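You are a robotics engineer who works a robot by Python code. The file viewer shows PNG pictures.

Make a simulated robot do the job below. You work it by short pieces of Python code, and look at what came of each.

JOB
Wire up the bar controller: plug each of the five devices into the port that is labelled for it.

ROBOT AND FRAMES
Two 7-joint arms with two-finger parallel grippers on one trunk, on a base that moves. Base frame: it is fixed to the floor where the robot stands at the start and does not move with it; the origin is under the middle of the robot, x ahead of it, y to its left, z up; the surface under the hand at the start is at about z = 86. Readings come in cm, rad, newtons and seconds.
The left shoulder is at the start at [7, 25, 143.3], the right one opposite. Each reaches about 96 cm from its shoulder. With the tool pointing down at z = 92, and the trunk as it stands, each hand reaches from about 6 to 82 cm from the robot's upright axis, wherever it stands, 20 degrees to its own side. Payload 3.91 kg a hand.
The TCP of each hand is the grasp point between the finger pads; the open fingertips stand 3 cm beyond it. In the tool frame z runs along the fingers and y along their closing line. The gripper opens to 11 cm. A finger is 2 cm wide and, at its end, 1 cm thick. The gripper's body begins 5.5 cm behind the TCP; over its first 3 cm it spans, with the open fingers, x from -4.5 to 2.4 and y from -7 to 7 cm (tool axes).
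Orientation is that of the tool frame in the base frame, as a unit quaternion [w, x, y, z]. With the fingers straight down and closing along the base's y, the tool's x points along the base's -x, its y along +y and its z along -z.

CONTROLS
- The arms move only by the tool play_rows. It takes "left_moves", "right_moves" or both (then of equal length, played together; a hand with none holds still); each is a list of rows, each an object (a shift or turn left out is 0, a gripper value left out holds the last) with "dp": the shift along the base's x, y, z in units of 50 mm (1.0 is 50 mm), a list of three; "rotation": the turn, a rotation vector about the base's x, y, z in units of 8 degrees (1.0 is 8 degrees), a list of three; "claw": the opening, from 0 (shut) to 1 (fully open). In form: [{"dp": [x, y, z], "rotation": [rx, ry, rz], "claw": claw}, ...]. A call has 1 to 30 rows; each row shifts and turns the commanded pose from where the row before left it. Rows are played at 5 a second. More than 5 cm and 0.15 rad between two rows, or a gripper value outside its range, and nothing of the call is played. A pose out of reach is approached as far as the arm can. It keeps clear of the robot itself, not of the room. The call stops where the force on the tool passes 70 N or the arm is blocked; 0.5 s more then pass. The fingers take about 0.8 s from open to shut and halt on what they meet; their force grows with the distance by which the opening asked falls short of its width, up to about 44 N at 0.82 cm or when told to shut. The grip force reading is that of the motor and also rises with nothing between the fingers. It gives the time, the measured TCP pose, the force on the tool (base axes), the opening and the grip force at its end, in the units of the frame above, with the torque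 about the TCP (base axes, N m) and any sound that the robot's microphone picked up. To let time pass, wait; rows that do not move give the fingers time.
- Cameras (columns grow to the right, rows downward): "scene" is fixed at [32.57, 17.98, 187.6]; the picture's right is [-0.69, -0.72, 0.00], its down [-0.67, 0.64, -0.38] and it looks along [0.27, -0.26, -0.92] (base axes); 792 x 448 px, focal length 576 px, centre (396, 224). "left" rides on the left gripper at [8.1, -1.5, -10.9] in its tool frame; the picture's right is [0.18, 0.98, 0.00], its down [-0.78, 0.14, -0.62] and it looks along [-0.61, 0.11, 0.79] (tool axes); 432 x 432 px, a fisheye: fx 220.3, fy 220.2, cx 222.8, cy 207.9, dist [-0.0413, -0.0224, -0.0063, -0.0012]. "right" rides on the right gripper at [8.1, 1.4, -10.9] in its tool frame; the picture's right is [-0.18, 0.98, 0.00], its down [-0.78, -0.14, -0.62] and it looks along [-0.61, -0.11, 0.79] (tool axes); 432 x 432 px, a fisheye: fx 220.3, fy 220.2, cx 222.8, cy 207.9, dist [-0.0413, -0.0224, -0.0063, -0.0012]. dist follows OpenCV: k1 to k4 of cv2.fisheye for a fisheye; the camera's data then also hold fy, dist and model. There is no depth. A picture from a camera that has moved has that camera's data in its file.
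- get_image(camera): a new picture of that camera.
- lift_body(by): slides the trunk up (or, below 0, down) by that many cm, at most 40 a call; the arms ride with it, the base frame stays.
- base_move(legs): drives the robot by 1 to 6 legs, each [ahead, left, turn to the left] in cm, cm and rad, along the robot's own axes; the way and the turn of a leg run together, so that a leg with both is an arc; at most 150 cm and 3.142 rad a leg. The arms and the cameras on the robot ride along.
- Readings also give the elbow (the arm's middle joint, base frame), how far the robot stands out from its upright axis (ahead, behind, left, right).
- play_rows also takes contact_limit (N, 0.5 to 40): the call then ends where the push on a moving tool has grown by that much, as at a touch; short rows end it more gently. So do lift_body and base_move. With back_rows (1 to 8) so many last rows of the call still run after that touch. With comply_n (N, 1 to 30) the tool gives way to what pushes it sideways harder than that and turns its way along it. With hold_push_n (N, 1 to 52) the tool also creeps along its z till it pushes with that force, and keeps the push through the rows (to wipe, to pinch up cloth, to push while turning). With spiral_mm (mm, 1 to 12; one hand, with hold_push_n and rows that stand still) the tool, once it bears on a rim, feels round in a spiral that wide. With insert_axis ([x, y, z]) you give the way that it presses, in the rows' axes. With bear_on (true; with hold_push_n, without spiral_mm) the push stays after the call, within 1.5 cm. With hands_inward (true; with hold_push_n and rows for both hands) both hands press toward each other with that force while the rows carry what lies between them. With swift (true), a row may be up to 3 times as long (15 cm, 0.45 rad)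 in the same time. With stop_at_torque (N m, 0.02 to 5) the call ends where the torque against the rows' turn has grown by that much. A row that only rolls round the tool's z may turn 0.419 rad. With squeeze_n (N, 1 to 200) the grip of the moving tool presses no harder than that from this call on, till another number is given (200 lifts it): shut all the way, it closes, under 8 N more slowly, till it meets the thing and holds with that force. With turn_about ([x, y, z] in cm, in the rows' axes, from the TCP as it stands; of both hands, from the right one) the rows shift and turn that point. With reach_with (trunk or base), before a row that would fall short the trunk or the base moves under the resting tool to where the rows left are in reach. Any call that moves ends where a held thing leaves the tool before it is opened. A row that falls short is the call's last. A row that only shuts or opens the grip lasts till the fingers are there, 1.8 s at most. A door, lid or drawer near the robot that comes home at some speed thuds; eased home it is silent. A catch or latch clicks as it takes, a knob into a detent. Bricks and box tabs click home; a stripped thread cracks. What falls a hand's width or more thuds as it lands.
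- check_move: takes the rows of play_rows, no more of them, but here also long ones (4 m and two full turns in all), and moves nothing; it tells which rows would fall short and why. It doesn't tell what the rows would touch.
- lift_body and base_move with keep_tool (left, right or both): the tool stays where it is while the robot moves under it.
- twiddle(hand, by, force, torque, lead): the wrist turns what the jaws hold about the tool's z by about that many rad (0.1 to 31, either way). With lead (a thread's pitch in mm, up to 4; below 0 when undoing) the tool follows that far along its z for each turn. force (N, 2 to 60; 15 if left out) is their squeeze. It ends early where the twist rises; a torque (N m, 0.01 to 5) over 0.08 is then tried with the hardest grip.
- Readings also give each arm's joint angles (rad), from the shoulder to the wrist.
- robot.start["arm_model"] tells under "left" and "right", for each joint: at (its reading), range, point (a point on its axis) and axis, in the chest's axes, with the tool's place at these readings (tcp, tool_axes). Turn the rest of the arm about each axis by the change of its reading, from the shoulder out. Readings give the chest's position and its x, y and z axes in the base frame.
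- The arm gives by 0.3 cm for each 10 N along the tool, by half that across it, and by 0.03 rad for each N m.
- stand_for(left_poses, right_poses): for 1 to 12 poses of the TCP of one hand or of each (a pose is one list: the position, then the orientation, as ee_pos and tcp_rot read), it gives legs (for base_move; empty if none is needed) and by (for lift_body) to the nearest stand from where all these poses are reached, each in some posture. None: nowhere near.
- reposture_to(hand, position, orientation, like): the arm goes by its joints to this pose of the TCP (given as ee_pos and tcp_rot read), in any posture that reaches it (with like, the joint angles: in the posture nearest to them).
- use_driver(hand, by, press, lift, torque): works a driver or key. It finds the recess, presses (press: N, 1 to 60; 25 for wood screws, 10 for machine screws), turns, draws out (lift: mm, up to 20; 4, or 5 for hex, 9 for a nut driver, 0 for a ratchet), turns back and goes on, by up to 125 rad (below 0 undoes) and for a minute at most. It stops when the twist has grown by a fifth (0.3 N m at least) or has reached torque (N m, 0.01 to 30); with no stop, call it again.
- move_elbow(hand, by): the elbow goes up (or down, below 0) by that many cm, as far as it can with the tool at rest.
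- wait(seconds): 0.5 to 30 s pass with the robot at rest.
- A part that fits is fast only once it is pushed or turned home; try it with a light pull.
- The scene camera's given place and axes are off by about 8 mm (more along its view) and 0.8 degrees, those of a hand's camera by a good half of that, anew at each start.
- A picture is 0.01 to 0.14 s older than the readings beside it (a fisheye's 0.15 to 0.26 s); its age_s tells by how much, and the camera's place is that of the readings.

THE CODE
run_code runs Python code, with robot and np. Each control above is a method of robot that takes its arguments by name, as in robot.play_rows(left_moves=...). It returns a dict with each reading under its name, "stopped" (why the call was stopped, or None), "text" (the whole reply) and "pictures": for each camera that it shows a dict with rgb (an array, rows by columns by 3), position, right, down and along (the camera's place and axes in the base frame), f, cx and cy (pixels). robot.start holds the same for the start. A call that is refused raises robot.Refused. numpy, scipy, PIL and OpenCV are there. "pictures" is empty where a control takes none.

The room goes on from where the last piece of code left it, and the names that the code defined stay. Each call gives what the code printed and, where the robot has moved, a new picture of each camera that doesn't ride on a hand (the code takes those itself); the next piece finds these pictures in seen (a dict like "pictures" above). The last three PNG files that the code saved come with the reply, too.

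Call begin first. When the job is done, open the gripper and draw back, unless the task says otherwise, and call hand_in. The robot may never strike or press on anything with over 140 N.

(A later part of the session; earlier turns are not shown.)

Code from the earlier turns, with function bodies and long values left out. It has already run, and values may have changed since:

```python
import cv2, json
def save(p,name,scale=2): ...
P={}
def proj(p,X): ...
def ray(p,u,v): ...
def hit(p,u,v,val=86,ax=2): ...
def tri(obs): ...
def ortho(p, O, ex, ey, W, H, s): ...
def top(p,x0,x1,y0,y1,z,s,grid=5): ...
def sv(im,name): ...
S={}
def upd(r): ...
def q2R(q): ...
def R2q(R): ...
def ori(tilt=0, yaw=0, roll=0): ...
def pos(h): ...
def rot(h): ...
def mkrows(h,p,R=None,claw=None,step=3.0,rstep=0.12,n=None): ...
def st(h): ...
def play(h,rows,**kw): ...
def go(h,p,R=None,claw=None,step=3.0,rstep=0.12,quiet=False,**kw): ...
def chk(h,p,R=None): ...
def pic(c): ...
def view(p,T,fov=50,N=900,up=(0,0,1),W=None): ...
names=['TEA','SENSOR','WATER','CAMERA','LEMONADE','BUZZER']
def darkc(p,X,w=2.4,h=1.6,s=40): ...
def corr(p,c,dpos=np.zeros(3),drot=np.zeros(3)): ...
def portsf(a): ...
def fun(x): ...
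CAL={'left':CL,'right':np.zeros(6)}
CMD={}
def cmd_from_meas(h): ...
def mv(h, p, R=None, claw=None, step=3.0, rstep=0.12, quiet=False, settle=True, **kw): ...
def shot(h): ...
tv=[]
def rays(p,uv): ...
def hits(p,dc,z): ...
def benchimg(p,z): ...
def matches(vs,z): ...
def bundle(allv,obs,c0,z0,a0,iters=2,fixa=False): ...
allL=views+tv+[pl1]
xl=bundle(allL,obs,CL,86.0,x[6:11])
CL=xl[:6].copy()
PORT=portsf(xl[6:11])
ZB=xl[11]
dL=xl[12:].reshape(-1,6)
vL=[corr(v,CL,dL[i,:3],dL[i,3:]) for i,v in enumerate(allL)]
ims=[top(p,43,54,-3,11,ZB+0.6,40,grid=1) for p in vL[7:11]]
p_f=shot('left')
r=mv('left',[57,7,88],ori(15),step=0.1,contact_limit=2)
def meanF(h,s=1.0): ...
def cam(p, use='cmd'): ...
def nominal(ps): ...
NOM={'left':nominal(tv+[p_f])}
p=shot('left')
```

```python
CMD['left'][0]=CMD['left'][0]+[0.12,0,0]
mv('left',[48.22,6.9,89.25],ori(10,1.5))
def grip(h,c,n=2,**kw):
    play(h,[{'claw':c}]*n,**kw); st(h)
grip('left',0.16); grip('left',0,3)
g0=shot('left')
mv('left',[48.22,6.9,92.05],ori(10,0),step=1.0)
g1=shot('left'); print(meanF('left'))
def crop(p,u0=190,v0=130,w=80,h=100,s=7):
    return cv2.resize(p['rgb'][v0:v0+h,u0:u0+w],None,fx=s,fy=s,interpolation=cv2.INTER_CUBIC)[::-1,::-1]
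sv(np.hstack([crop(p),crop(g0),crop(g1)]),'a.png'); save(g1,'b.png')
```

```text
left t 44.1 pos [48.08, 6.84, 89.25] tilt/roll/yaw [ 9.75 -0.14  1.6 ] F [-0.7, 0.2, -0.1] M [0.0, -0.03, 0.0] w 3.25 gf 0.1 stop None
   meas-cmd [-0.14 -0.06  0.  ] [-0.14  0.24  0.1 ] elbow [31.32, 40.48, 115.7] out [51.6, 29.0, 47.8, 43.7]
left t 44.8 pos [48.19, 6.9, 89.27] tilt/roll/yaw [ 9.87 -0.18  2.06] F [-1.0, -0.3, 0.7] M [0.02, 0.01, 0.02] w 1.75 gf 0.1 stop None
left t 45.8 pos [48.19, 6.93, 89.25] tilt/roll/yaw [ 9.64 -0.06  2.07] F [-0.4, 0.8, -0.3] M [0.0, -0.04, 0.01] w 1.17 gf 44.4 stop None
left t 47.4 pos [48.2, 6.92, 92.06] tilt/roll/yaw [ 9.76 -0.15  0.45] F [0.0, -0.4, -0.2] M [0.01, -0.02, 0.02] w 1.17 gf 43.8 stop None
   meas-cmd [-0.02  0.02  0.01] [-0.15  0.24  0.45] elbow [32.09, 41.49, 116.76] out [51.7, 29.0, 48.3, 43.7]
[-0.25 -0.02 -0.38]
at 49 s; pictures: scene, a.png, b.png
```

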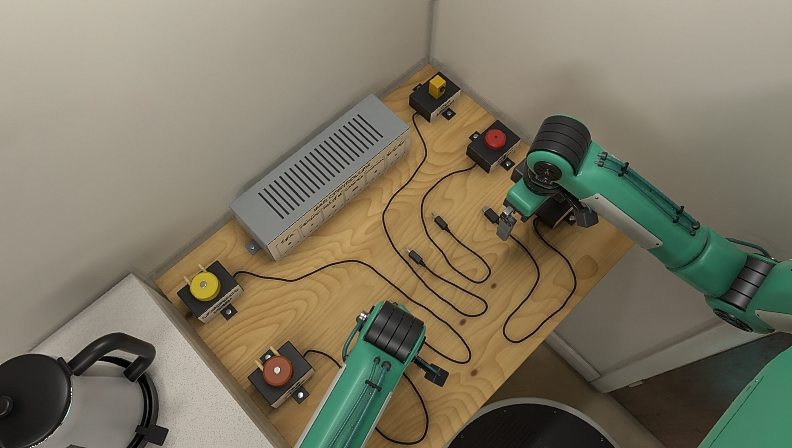

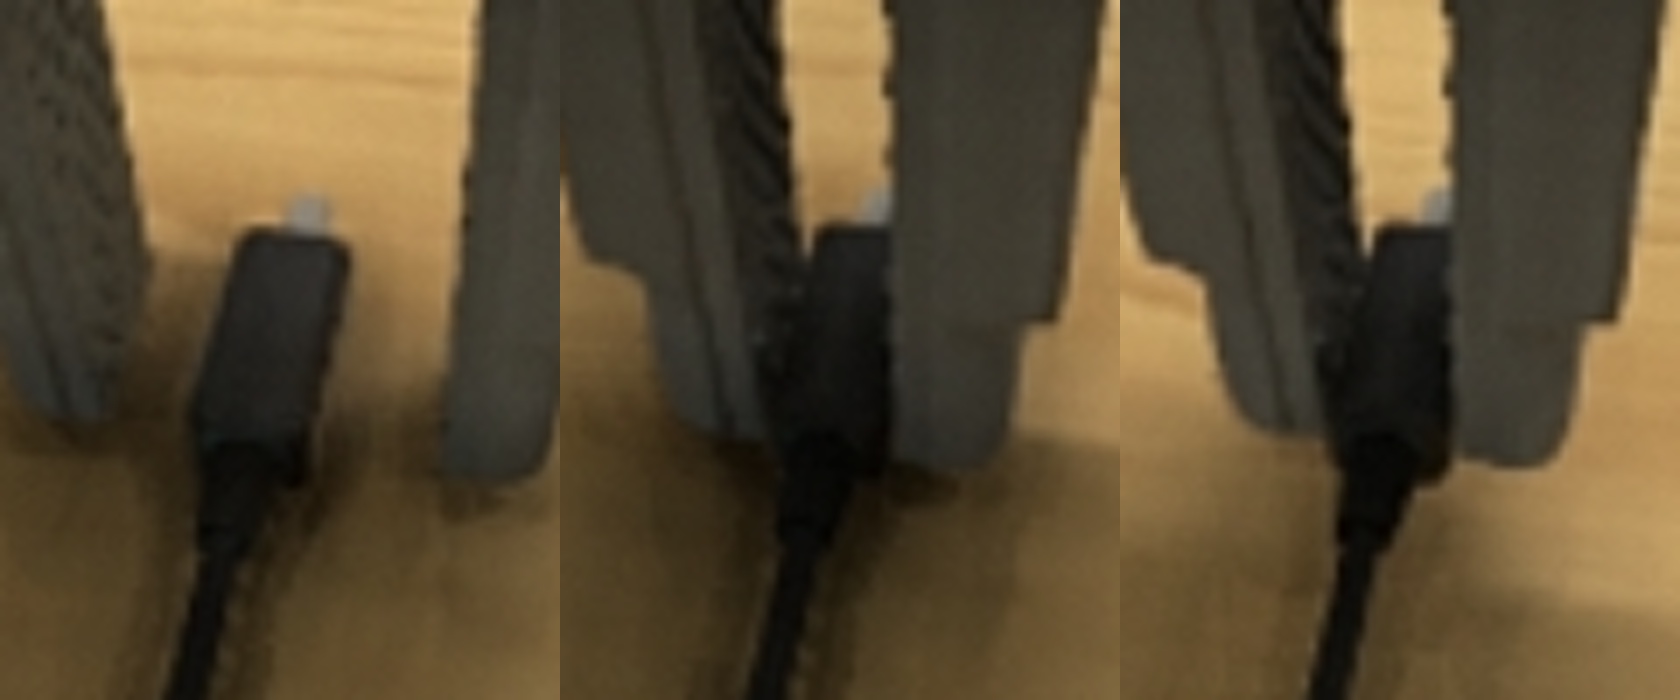

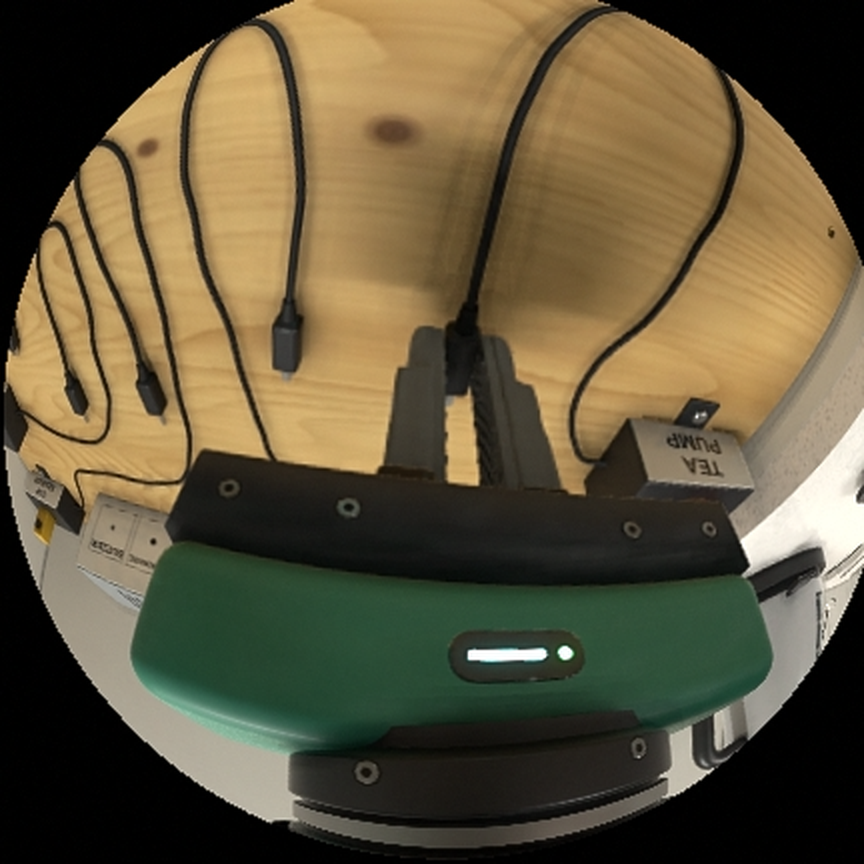

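```python
mv('left',[64,5.66,92.3],ori(10,0),step=2.0)
a1=shot('left')
mv('left',[69.0,5.66,92.03],ori(10,0),step=1.5)
a2=shot('left'); print(meanF('left'))
def mark(p,pts,u0=190,v0=130,w=80,h=110,s=7):
    im=cv2.resize(p['rgb'][v0:v0+h,u0:u0+w],None,fx=s,fy=s,interpolation=cv2.INTER_CUBIC).copy()
    q=cam(p)
    for X,col in pts:
        uv=proj(q,X); cv2.drawMarker(im,(int((uv[0]-u0+0.5)*s),int((uv[1]-v0+0.5)*s)),col,0,10,1)
    return im[::-1,::-1]
TIP=np.array([2.88,0,-2.65])
sv(np.hstack([mark(q,[(PORT[0],(255,0,0)),(q['cmd'][0]+TIP,(0,255,0))]) for q in (g1,a1,a2)]),'a.png'); save(a2,'b.png')
```

```text
left t 50.9 pos [63.91, 5.74, 92.33] tilt/roll/yaw [ 9.75 -0.16  0.56] F [0.1, -1.2, 0.2] M [0.03, -0.01, 0.01] w 1.17 gf 43.7 stop None
   meas-cmd [-0.09  0.08  0.03] [-0.16  0.24  0.56] elbow [37.81, 33.97, 119.3] out [67.4, 29.0, 42.1, 43.8]
left t 52.7 pos [68.98, 5.75, 92.06] tilt/roll/yaw [ 9.76 -0.04  0.46] F [-0.6, -0.6, -0.1] M [-0.01, -0.03, 0.01] w 1.17 gf 44.0 stop None
   meas-cmd [-0.02  0.09  0.03] [-0.04  0.24  0.46] elbow [39.21, 30.16, 120.23] out [72.5, 29.0, 38.7, 43.7]
[ 0.22  0.11 -0.24]
at 54 s; pictures: scene, a.png, b.png
```

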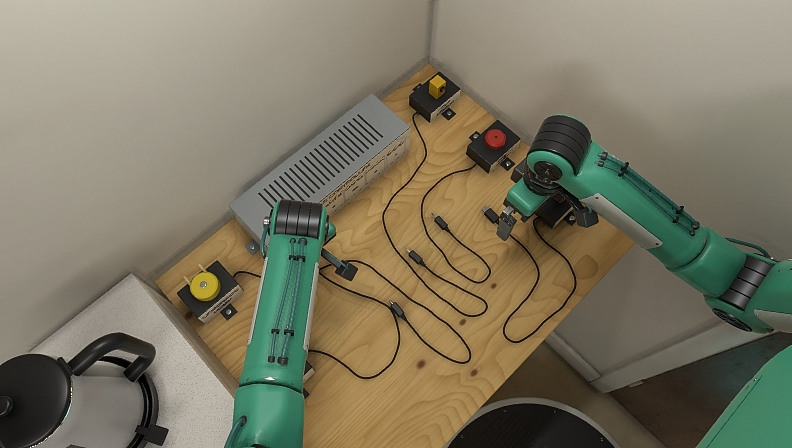

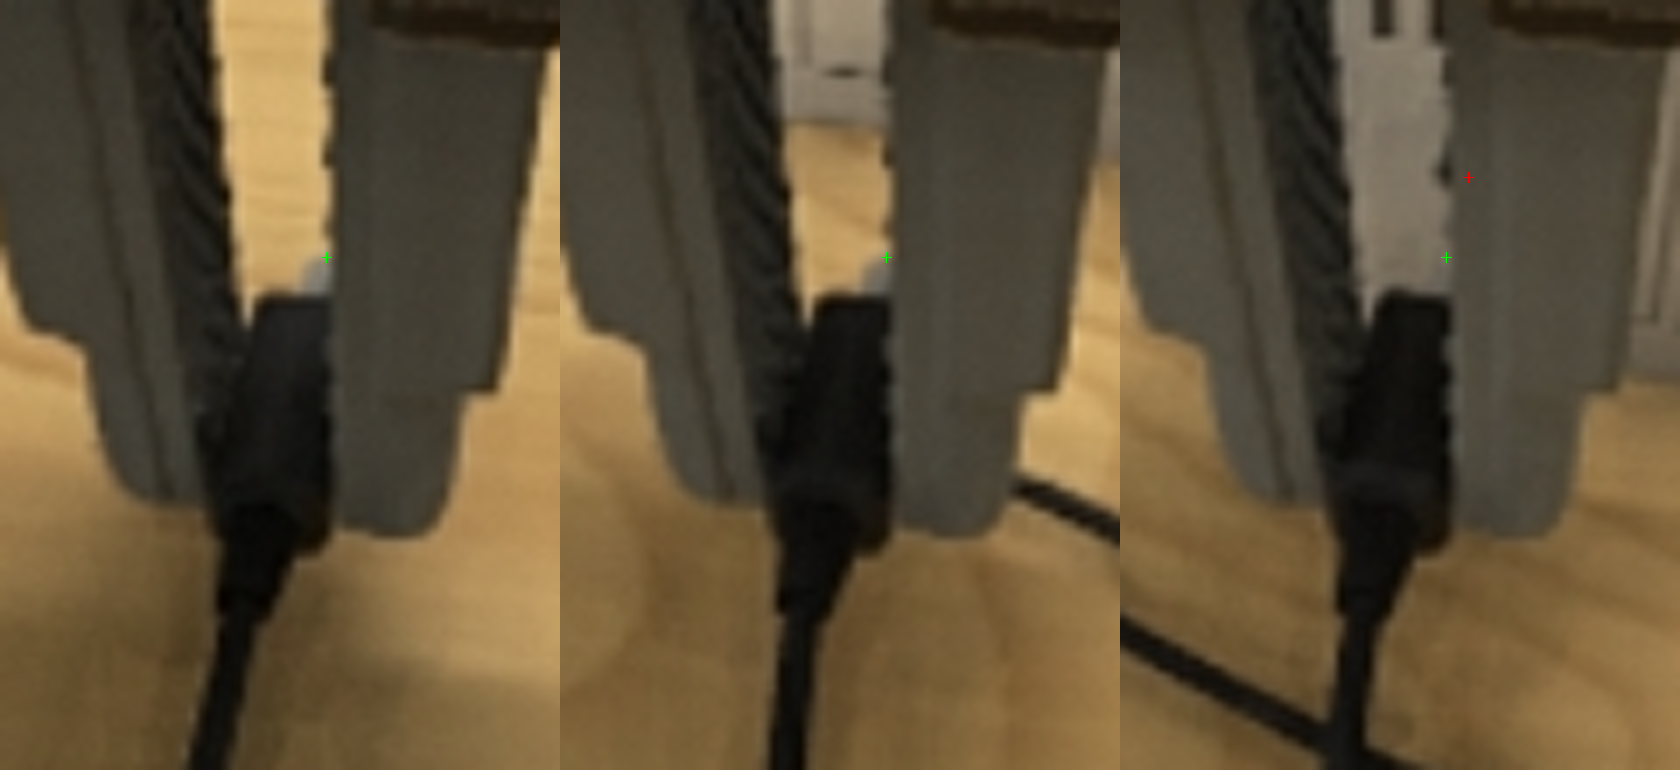

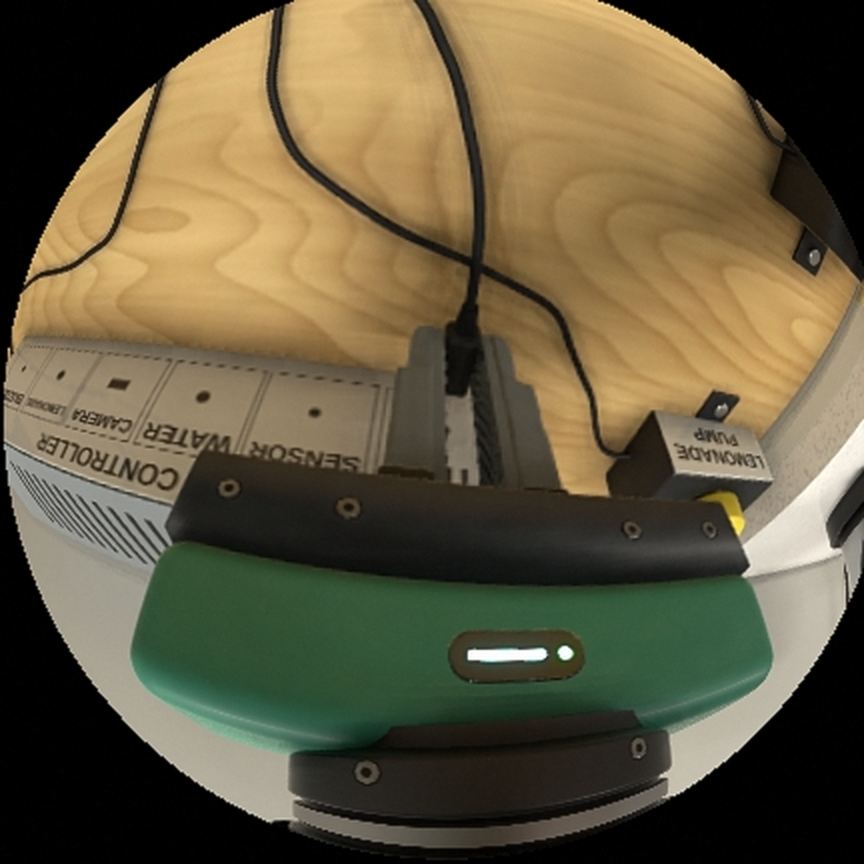

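```python
def portcheck(p,ks):
    q=cam(p)
    for k in ks:
        uv,Y=darkc(q,PORT[k]); print(names[k],(Y-PORT[k]).round(2))
portcheck(a2,[1,2,3])
mv('left',[70.0,5.66,92.03],step=0.5,quiet=True)
r=mv('left',[71.6,5.66,92.03],step=0.1,contact_limit=4)
print(meanF('left'))
a3=shot('left'); portcheck(a3,[1,2,3])
sv(np.hstack([mark(q,[(PORT[0],(255,0,0)),(q['cmd'][0]+TIP,(0,255,0))]) for q in (a2,a3)]),'a.png')
```

```text
SENSOR [ 0.    0.   -0.03]
WATER [ 0.   -0.06 -0.07]
CAMERA [ 0.   -0.15 -0.12]
t: 57.3
left_ee_pos: [70.61, 5.73, 92.01]
left_tcp_rot: [0.085, -0.005, 0.996, 0.0]
left_ft_force: [-0.5, 2.6, -0.6]
left_moment: [0.03, -0.01, 0.04]
left_gripper_width: 1.17
left_grip_force: 44.0
left_joint angles: [0.96, 0.148, -1.3, 0.918, 0.862, -1.208, 0.805]
left_elbow: [39.84, 28.94, 121.22]
right_ee_pos: [46.28, -26.27, 99.81]
right_tcp_rot: [0.0, 0.0, 1.0, 0.0]
right_ft_force: [0.8, 0.0, 
left t 57.3 pos [70.61, 5.73, 92.01] tilt/roll/yaw [ 9.76 -0.05  0.57] F [-0.5, 2.6, -0.6] M [0.03, -0.01, 0.04] w 1.17 gf 44.0 stop stopped in row 9 (left hand): the force on the tool changed by as much as was asked; the commanded pose now lies on the row's line, as far along as the tool got
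   meas-cmd [0. 0. 0.] [0. 0. 0.] elbow [39.84, 28.94, 121.22] out [74.1, 29.0, 37.3, 43.7]
[0.23 1.91 0.31]
SENSOR [ 0.    0.05 -0.04]
WATER [ 0.    0.04 -0.02]
CAMERA [ 0.    0.02 -0.03]
at 59 s; pictures: scene, a.png
```

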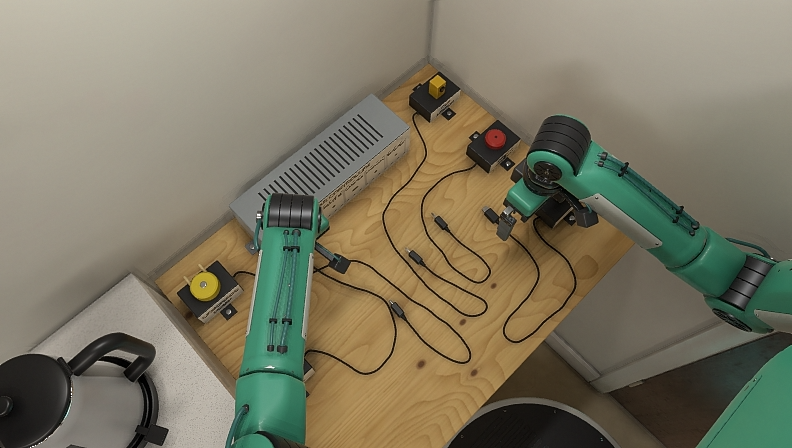

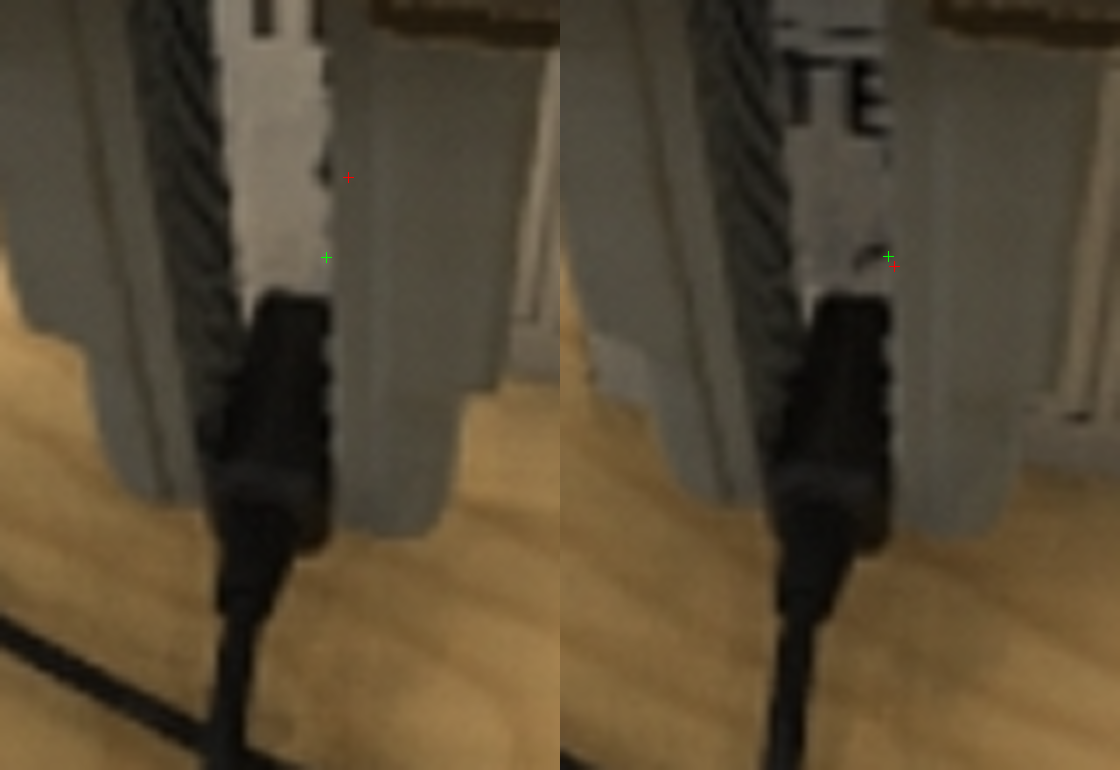

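```python
mv('left',CMD['left'][0]+[0,0.05,0],quiet=True); print(meanF('left'))
def short(r):
    print('\n'.join(l for l in r['text'].split('\n') if not l.startswith(('left_','right_','chest','trunk','stands','robot x'))))
r=play('left',[{'dp':[0,0,0]}]*10,hold_push_n=15,spiral_mm=2,insert_axis=[1,0,0]); short(r); st('left')
cmd_from_meas('left'); print(meanF('left'))
a4=shot('left'); portcheck(a4,[1,2,3])
sv(np.hstack([mark(q,[(PORT[0],(255,0,0)),(q['cmd'][0]+TIP,(0,255,0))]) for q in (a3,a4)]),'a.png')
```

```text
[0.24 2.11 0.33]
t: 63.8
left joints allow a turn about the tool's z of: [3.665, -2.443]
the left tool went since the first touch: [0.83, 0.06, 0.16]
heard: snap
stopped in row 10 (left hand): it sank and bears again, or is held from two sides; the commanded pose is now the measured one
left t 63.8 pos [71.69, 5.72, 92.22] tilt/roll/yaw [ 5.5  -0.11 -0.12] F [-3.2, 0.8, 2.5] M [0.05, 0.02, 0.05] w 1.17 gf 44.1 stop stopped in row 10 (left hand): it sank and bears again, or is held from two sides; the commanded pose is now the measured one
[-3.38  1.98  2.47]
SENSOR [ 0.    0.   -0.02]
WATER [ 0.   -0.01 -0.02]
CAMERA [ 0.   -0.02 -0.04]
at 65 s; pictures: scene, a.png
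```

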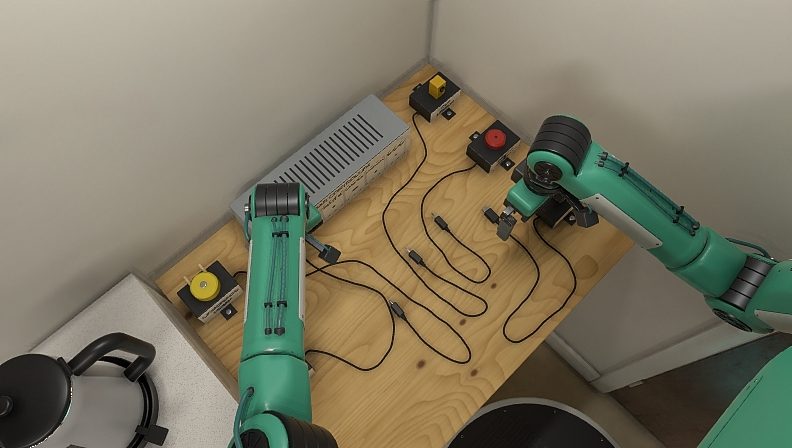

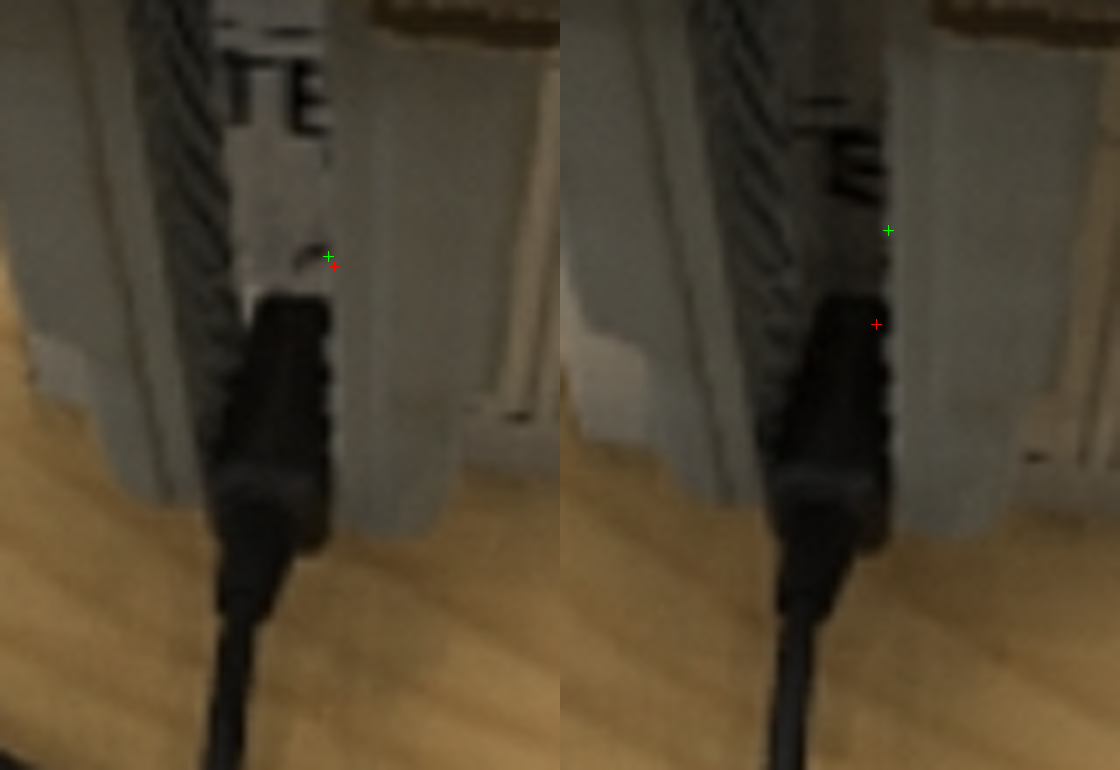

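```python
def nudge(h,d,s=0.8):
    mv(h,CMD[h][0]+np.array(d,float),quiet=True); F=meanF(h,s); print(d,'F',F,'pos',pos(h),'M',S[h+'_moment']); return F
for i in range(5):
    F=nudge('left',[-0.05,0.01,0.01])
    if F[0]>1.5: break
```

```text
[-0.05, 0.01, 0.01] F [-2.83  2.13  2.06] pos [71.69  5.72 92.21] M [0.04, 0.0, 0.05]
[-0.05, 0.01, 0.01] F [-0.87  2.47  2.04] pos [71.68  5.72 92.21] M [0.06, -0.04, 0.08]
[-0.05, 0.01, 0.01] F [-0.72  2.57  2.05] pos [71.68  5.72 92.21] M [0.06, -0.06, 0.06]
[-0.05, 0.01, 0.01] F [1.74 1.21 2.66] pos [71.68  5.72 92.2 ] M [0.03, -0.16, 0.01]
at 70 s; pictures: scene
```

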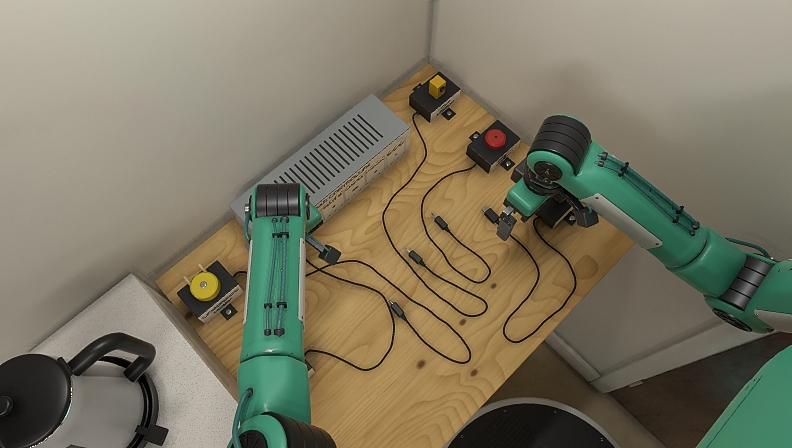

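```python
nudge('left',[0.3,0,0]); nudge('left',[-0.17,0,0])
grip('left',0.25,3)
mv('left',CMD['left'][0]+[-1.0,0,3.0],step=1.0)
mv('left',[68,4,95.5],ori(10),claw=1.0)
b1=shot('left')
mv('left',[67,2,94],ori(15,35))
b2=shot('left')
sv(np.hstack([view(cam(b1),PORT[0]-[1,0,0],35,700)['rgb'],view(cam(b2),PORT[0]-[1,0,0],35,700)['rgb']]),'a.png')
save(b2,'b.png')
```

```text
[0.3, 0, 0] F [-6.22  0.72  2.09] pos [71.7   5.73 92.22] M [0.05, 0.05, 0.06]
[-0.17, 0, 0] F [-3.29  0.24  1.3 ] pos [71.69  5.73 92.22] M [0.01, -0.01, 0.02]
left t 73.8 pos [71.84, 5.99, 92.2] tilt/roll/yaw [ 5.39 -0.56 -0.26] F [-0.2, -0.5, 0.5] M [-0.01, 0.02, 0.0] w 2.78 gf 0.1 stop None
left t 75.2 pos [70.75, 5.97, 95.16] tilt/roll/yaw [ 5.27 -0.45 -0.25] F [0.2, -0.5, -0.3] M [0.01, 0.0, -0.02] w 2.78 gf 0.1 stop None
   meas-cmd [ 0.13  0.21 -0.1 ] [-0.34  0.23 -0.13] elbow [40.68, 29.33, 122.19] out [75.1, 29.0, 37.7, 43.8]
left t 76.1 pos [67.95, 4.19, 95.47] tilt/roll/yaw [ 9.76 -0.33 -0.14] F [-0.7, -0.5, 0.2] M [0.02, 0.03, 0.01] w 10.97 gf 0.0 stop None
   meas-cmd [-0.05  0.19 -0.03] [-0.33  0.24 -0.14] elbow [39.65, 31.31, 120.93] out [71.5, 29.0, 39.4, 43.8]
left t 78.3 pos [66.98, 2.1, 94.01] tilt/roll/yaw [15.06 -0.42 35.06] F [0.1, 0.1, 0.4] M [-0.02, 0.01, 0.01] w 10.97 gf 0.1 stop None
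   meas-cmd [-0.02  0.1   0.01] [-0.31 -0.29  0.06] elbow [38.57, 26.91, 119.02] out [72.1, 29.0, 35.4, 43.8]
at 79 s; pictures: scene, a.png, b.png
```

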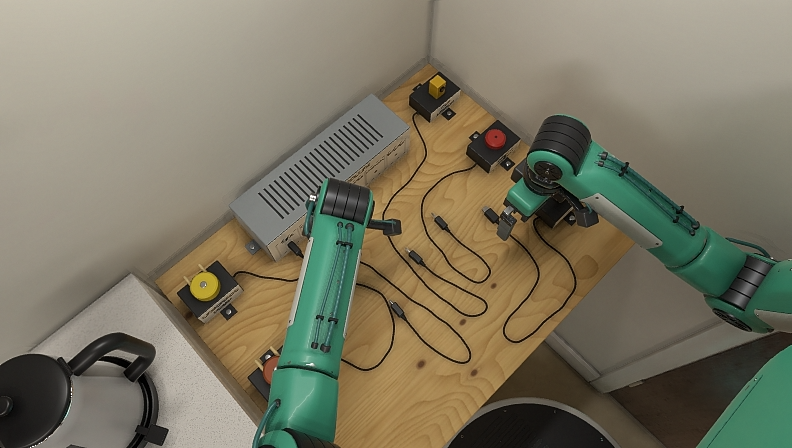

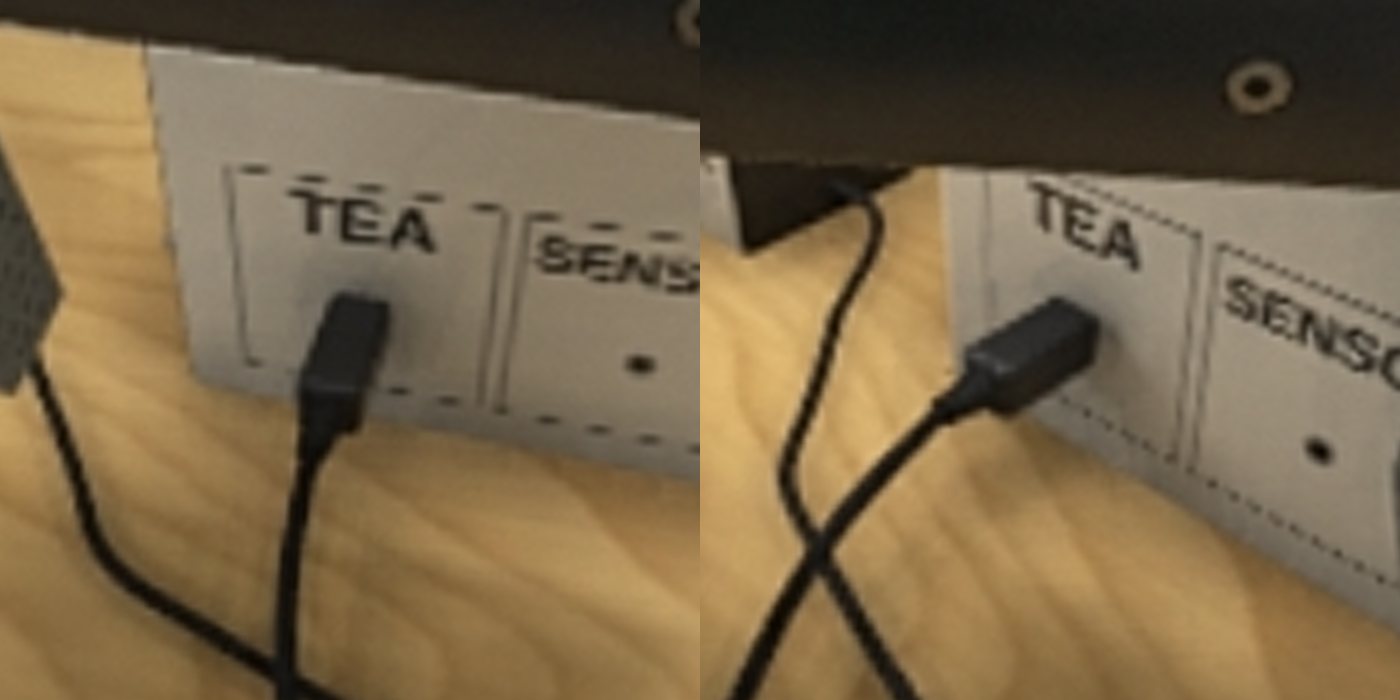

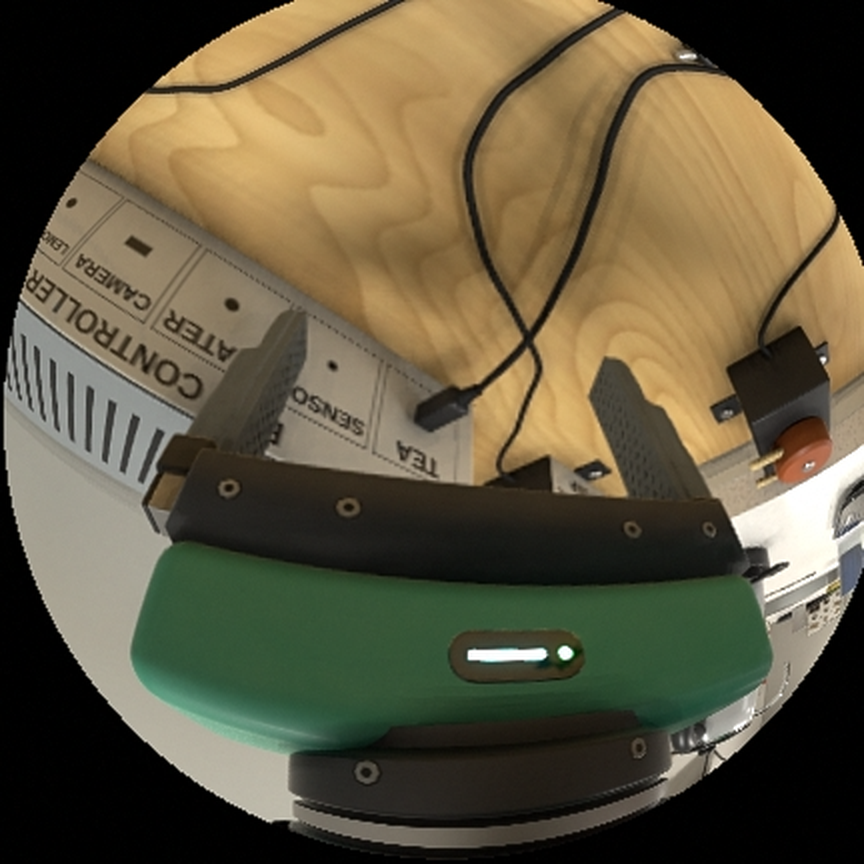

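```python
mv('left',[62,6,104],ori(10,0),quiet=True)
mv('left',[52,16,108],ori(10,0))
CMD['right']=[np.array([46.3,-26.27,99.82]),ori(0)]
mv('right',[47,-24,100],ori(3,-5))
mv('right',[48,-21,100],ori(8,-15))
```

```text
left t 82.1 pos [52.27, 16.34, 108.03] tilt/roll/yaw [ 9.98 -0.46 -0.04] F [-0.7, 0.3, 0.8] M [0.01, -0.01, -0.01] w 10.97 gf 0.1 stop None
   meas-cmd [0.27 0.34 0.03] [-0.46  0.02 -0.04] elbow [32.48, 49.92, 124.57] out [55.7, 29.0, 57.5, 43.7]
right t 82.8 pos [46.91, -23.84, 100.19] tilt/roll/yaw [ 2.86  0.24 -4.92] F [-0.4, -0.5, -0.5] M [-0.02, 0.01, -0.03] w 11.01 gf 0.1 stop None
   meas-cmd [-0.09  0.16  0.19] [0.25 0.12 0.08] elbow [13.11, -34.71, 104.51] out [55.7, 29.0, 57.6, 41.4]
right t 84.3 pos [47.96, -20.89, 100.11] tilt/roll/yaw [  8.11  -0.11 -14.76] F [-0.2, 0.0, 0.0] M [0.0, -0.02, -0.01] w 11.01 gf 0.2 stop None
   meas-cmd [-0.04  0.11  0.11] [-0.13 -0.08  0.24] elbow [12.94, -31.75, 104.35] out [55.7, 29.0, 57.5, 38.2]
at 84 s; pictures: scene
```

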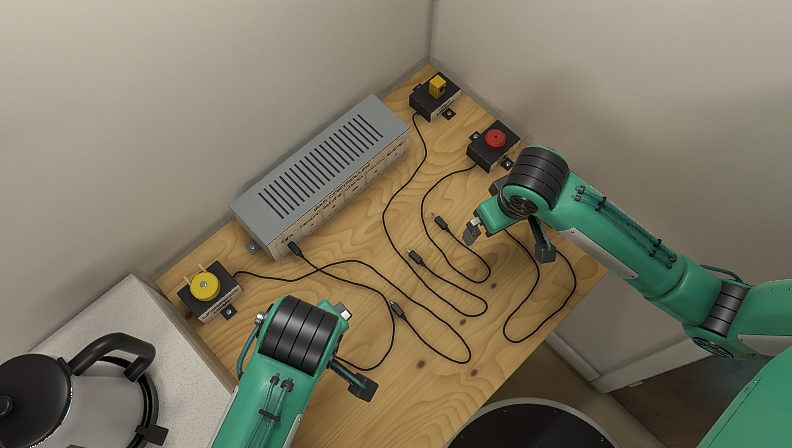

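```python
CMD['right'][0]=CMD['right'][0]+[-0.05,0.08,0.1]
rv=[]
mv('right',[50,-23,98],ori(20,-25)); rv.append(shot('right'))
im1=view(rv[-1],[59,-38,88],40,600)['rgb']; im0=view(rv[-1],[42,-38,88],40,600)['rgb']
mv('right',[45,-22,98],ori(15,-35)); rv.append(shot('right'))
im2=view(rv[-1],[42,-38,88],40,600)['rgb']
sv(np.hstack([im1,im0,im2]),'a.png'); save(rv[0],'b.png')
```

```text
right t 85.3 pos [49.8, -22.91, 98.08] tilt/roll/yaw [ 19.74  -0.2  -25.12] F [0.9, 0.7, 0.0] M [-0.03, 0.01, 0.01] w 11.01 gf 0.1 stop None
   meas-cmd [-0.2   0.09  0.08] [-0.08  0.32 -0.12] elbow [10.93, -31.61, 103.83] out [55.7, 29.0, 57.5, 38.3]
right t 86.6 pos [44.89, -21.94, 98.13] tilt/roll/yaw [ 14.87  -0.16 -34.77] F [-0.7, 0.2, 0.1] M [-0.02, 0.01, 0.0] w 11.01 gf 0.1 stop None
   meas-cmd [-0.11  0.06  0.13] [-0.06  0.2   0.23] elbow [7.59, -28.89, 103.27] out [55.7, 29.0, 57.5, 35.3]
at 87 s; pictures: scene, a.png, b.png
```

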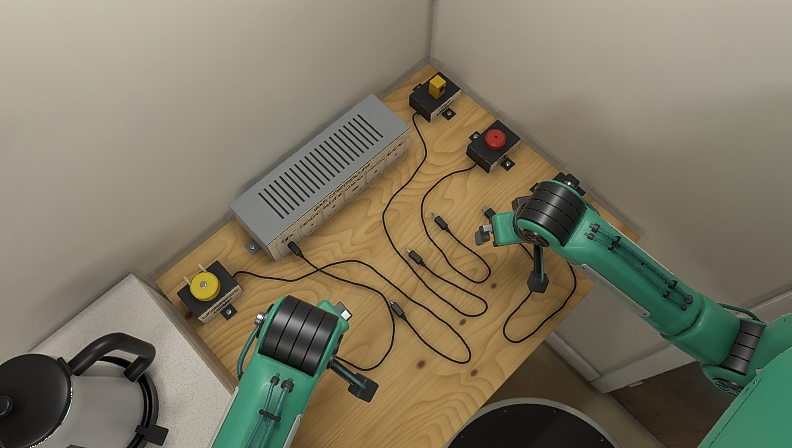

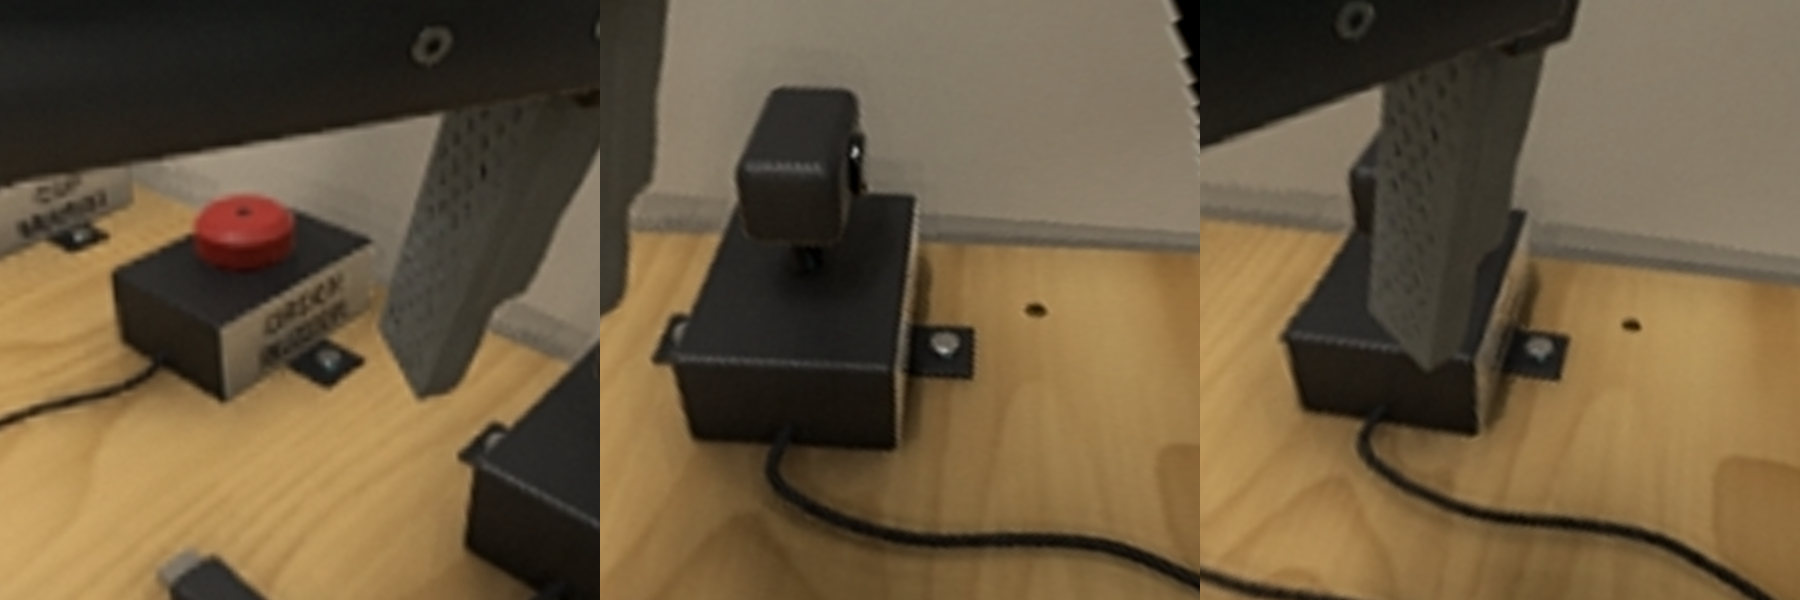

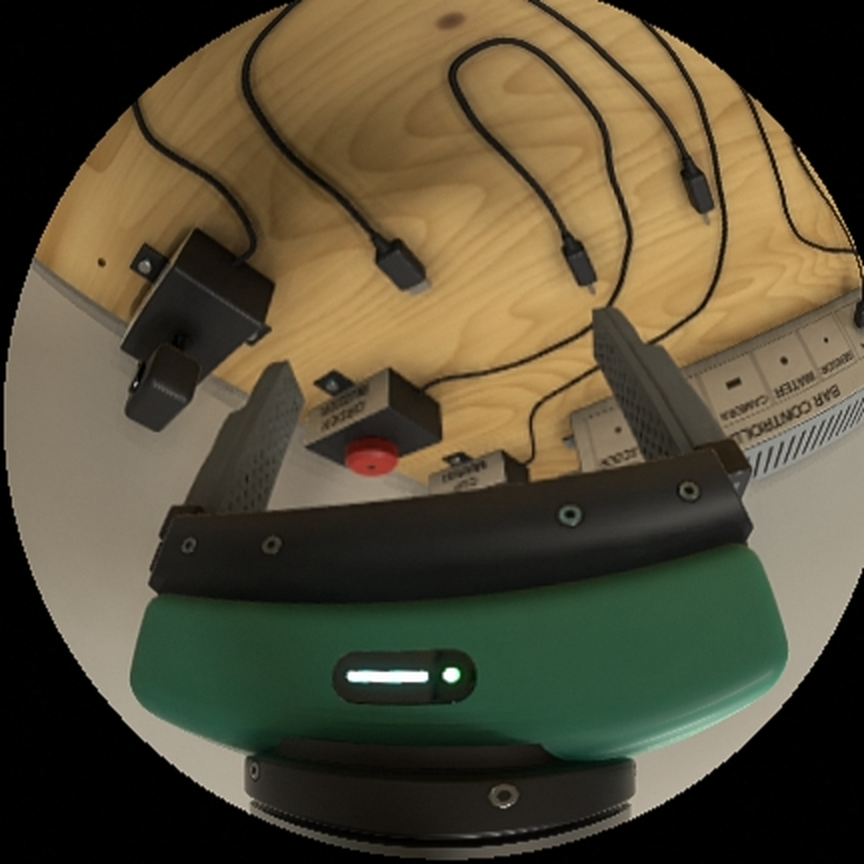

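```python
CMD['right'][0]=CMD['right'][0]+[-0.1,0.05,0.08]
for p_,R_ in [([57,-18,94],ori(20,-35)),([64,-18,94],ori(5,0)),([58,-17,93],ori(20,25)),([66,-14,93.5],ori(30,10)),([67,-18,93.5],ori(15,0)),([65,-12,94],ori(25,-20))]:
    mv('right',p_,R_); rv.append(shot('right'))
    if S['stands out'][3]>42: break
ims=[ortho(p,[73.42,12,96],[0,-1,0],[0,0,-1],40,11,22) for p in rv[2:]]
sv(np.vstack([np.hstack(ims[i:i+2]) for i in range(0,len(ims)-1,2)]),'a.png')
```

```text
right t 88.5 pos [57.09, -18.19, 93.91] tilt/roll/yaw [ 19.77  -0.23 -35.36] F [-0.4, -0.5, 0.2] M [0.01, -0.02, 0.02] w 11.01 gf 0.0 stop None
   meas-cmd [ 0.09 -0.19 -0.09] [-0.05  0.32 -0.37] elbow [17.09, -25.8, 104.78] out [62.5, 29.0, 57.6, 32.0]
right t 90.6 pos [64.15, -18.13, 94.08] tilt/roll/yaw [4.81 0.23 0.01] F [0.6, -0.5, -0.3] M [0.03, 0.0, 0.02] w 11.01 gf 0.0 stop None
   meas-cmd [ 0.15 -0.13  0.08] [0.23 0.19 0.01] elbow [26.82, -28.71, 108.74] out [68.1, 29.0, 57.6, 35.5]
right t 92.5 pos [58.07, -17.22, 92.86] tilt/roll/yaw [19.7   0.02 24.86] F [0.5, -0.2, 0.3] M [-0.02, -0.01, 0.0] w 11.01 gf 0.0 stop None
   meas-cmd [ 0.07 -0.22 -0.14] [-0.11  0.28 -0.14] elbow [18.09, -34.13, 105.87] out [62.5, 29.0, 57.5, 41.5]
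right t 94.0 pos [66.17, -14.1, 93.43] tilt/roll/yaw [30.02 -0.09 10.08] F [0.0, 0.4, -0.4] M [-0.03, 0.01, 0.0] w 11.01 gf 0.1 stop None
   meas-cmd [ 0.17 -0.1  -0.07] [-0.08 -0.03  0.08] elbow [22.2, -28.38, 106.19] out [69.6, 29.0, 57.6, 35.5]
right t 95.4 pos [66.95, -18.11, 93.45] tilt/roll/yaw [14.59  0.18  0.37] F [0.1, 0.0, 0.1] M [0.01, 0.0, 0.0] w 11.01 gf 0.2 stop None
   meas-cmd [-0.05 -0.11 -0.05] [0.18 0.41 0.37] elbow [26.39, -27.75, 108.1] out [70.0, 29.0, 57.6, 34.6]
right t 97.3 pos [65.11, -12.14, 93.87] tilt/roll/yaw [ 24.89  -0.19 -19.97] F [0.8, 0.3, -0.4] M [0.02, 0.02, 0.03] w 11.01 gf 0.1 stop None
   meas-cmd [ 0.11 -0.14 -0.13] [-0.14  0.17  0.03] elbow [22.99, -22.2, 106.46] out [69.2, 29.0, 57.6, 31.1]
at 98 s; pictures: scene, a.png
```

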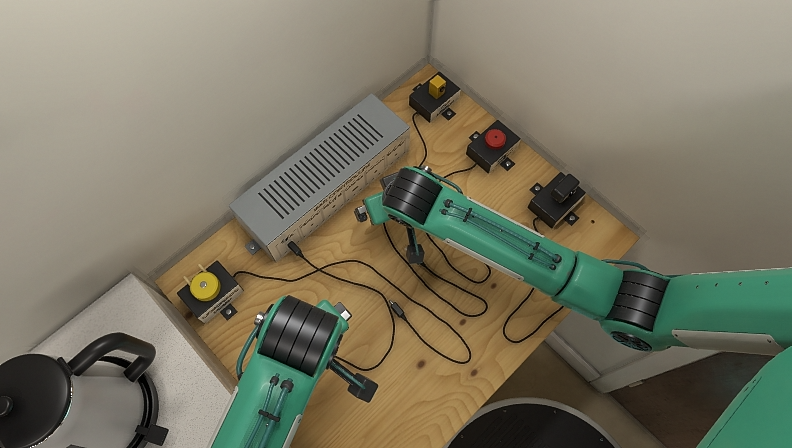

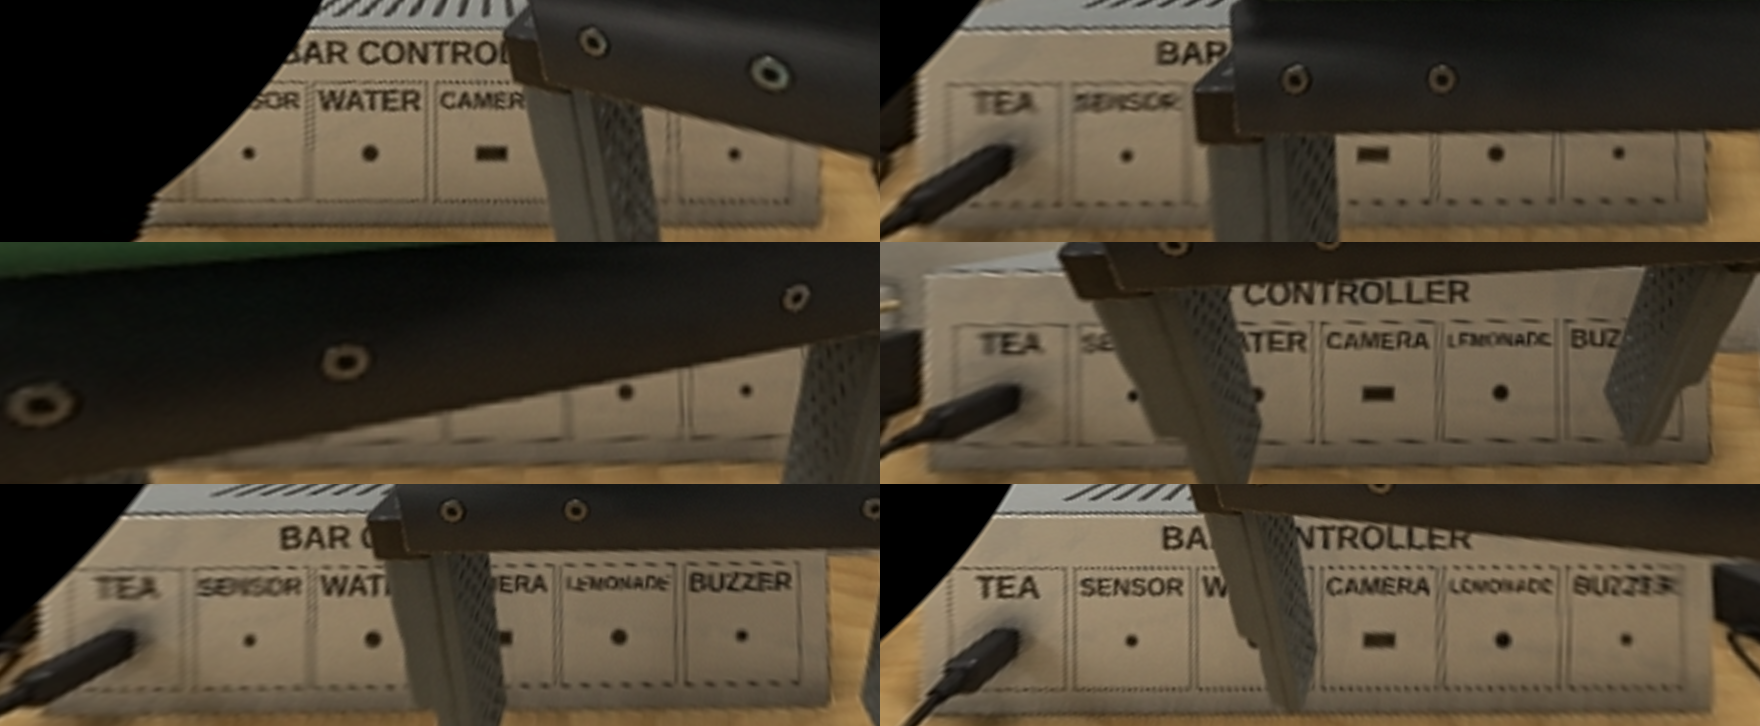

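```python
gR={2:{1:(249,153),2:(370,153),3:(491,153),5:(734,154)},3:{1:(246,156),3:(493,154),4:(616,153),5:(738,153)},4:{4:(626,150),5:(745,148)},5:{3:(498,152),4:(620,151)},6:{1:(249,156),2:(373,155),4:(619,152),5:(741,151)},7:{1:(251,156),3:(499,156),4:(622,156),5:(746,155)}}
obsR=[]
for vi,g in gR.items():
    for k,(a,b) in g.items():
        uv,Y=darkc(rv[vi],[73.42,12-a/22,96-b/22]); obsR.append((vi,k,uv))
allR=rv+[P['right']]
xr=bundle(allR,obsR,np.zeros(6),85.95,xl[6:11]+[0,0,0.05,0,0],fixa=True)
CAL['right']=xr[:6].copy(); PORTR=portsf(xr[6:11]); print(PORTR.round(2))
dR=xr[12:].reshape(-1,6); vR=[corr(v,CAL['right'],dR[i,:3],dR[i,3:]) for i,v in enumerate(allR)]
NOM['right']=nominal(rv); print(NOM['right']); NOM['right'][0]=np.array([8.05,1.43,-10.87])
for i,p in enumerate(rv): print((cam(p)['position']-vR[i]['position']).round(2))
ims=[top(vR[i],52,63,-23,-7,86.55,40,grid=1) for i in (2,3,4,6)]
sv(np.vstack([np.hstack(ims[:2]),np.hstack(ims[2:])]),'a.png')
```

```text
329 cost 51.0 [ 0.1858 -0.0024  0.5042 -0.0114  0.0054  0.0062 73.3633 -7.8349 89.4272  0.0024  5.394  86.0267]
323 cost 50.7 [ 0.1842  0.0058  0.5029 -0.0111  0.0056  0.0064 73.3608 -7.8313 89.4268  0.0022  5.3942 86.0343]
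sd [0.0764 0.0901 0.0805 0.0014 0.002  0.0015 0.0676 0.0709 0.0873 0.0026 0.0089 0.0906]
[[-0.025  0.04  -0.04  -0.     0.     0.   ]
 [ 0.033  0.025 -0.009  0.     0.     0.001]
 [-0.086  0.003  0.018 -0.001 -0.    -0.   ]
 [ 0.039 -0.113  0.026 -0.001  0.     0.001]
 [-0.048  0.082  0.035  0.001  0.     0.001]
 [-0.008 -0.085 -0.062  0.     0.    -0.   ]
 [-0.057  0.014  0.024  0.001  0.    -0.001]
 [ 0.07   0.01   0.     0.    -0.001 -0.001]
 [ 0.132  0.047 -0.069  0.    -0.    -0.   ]]
[[ 73.33   5.65  89.43]
 [ 73.34   0.26  89.43]
 [ 73.35  -5.13  89.43]
 [ 73.37 -10.53  89.43]
 [ 73.38 -15.92  89.43]
 [ 73.39 -21.32  89.43]]
[array([  8.06873434,   1.38287241, -10.91004815]), array([-0.17743753,  0.98414451, -0.00038047]), array([-0.77553249, -0.14006759, -0.61558886]), array([-0.60589008, -0.10893749,  0.78803748])]
[ 0.13  0.08 -0.14]
[ 0.07  0.02 -0.15]
[-0.16  0.17  0.05]
[-0.03  0.13 -0.11]
[-0.04  0.15 -0.07]
[-0.03  0.19  0.05]
[ 0.03  0.25 -0.02]
[0.08 0.08 0.02]
at 98 s; pictures: a.png
```

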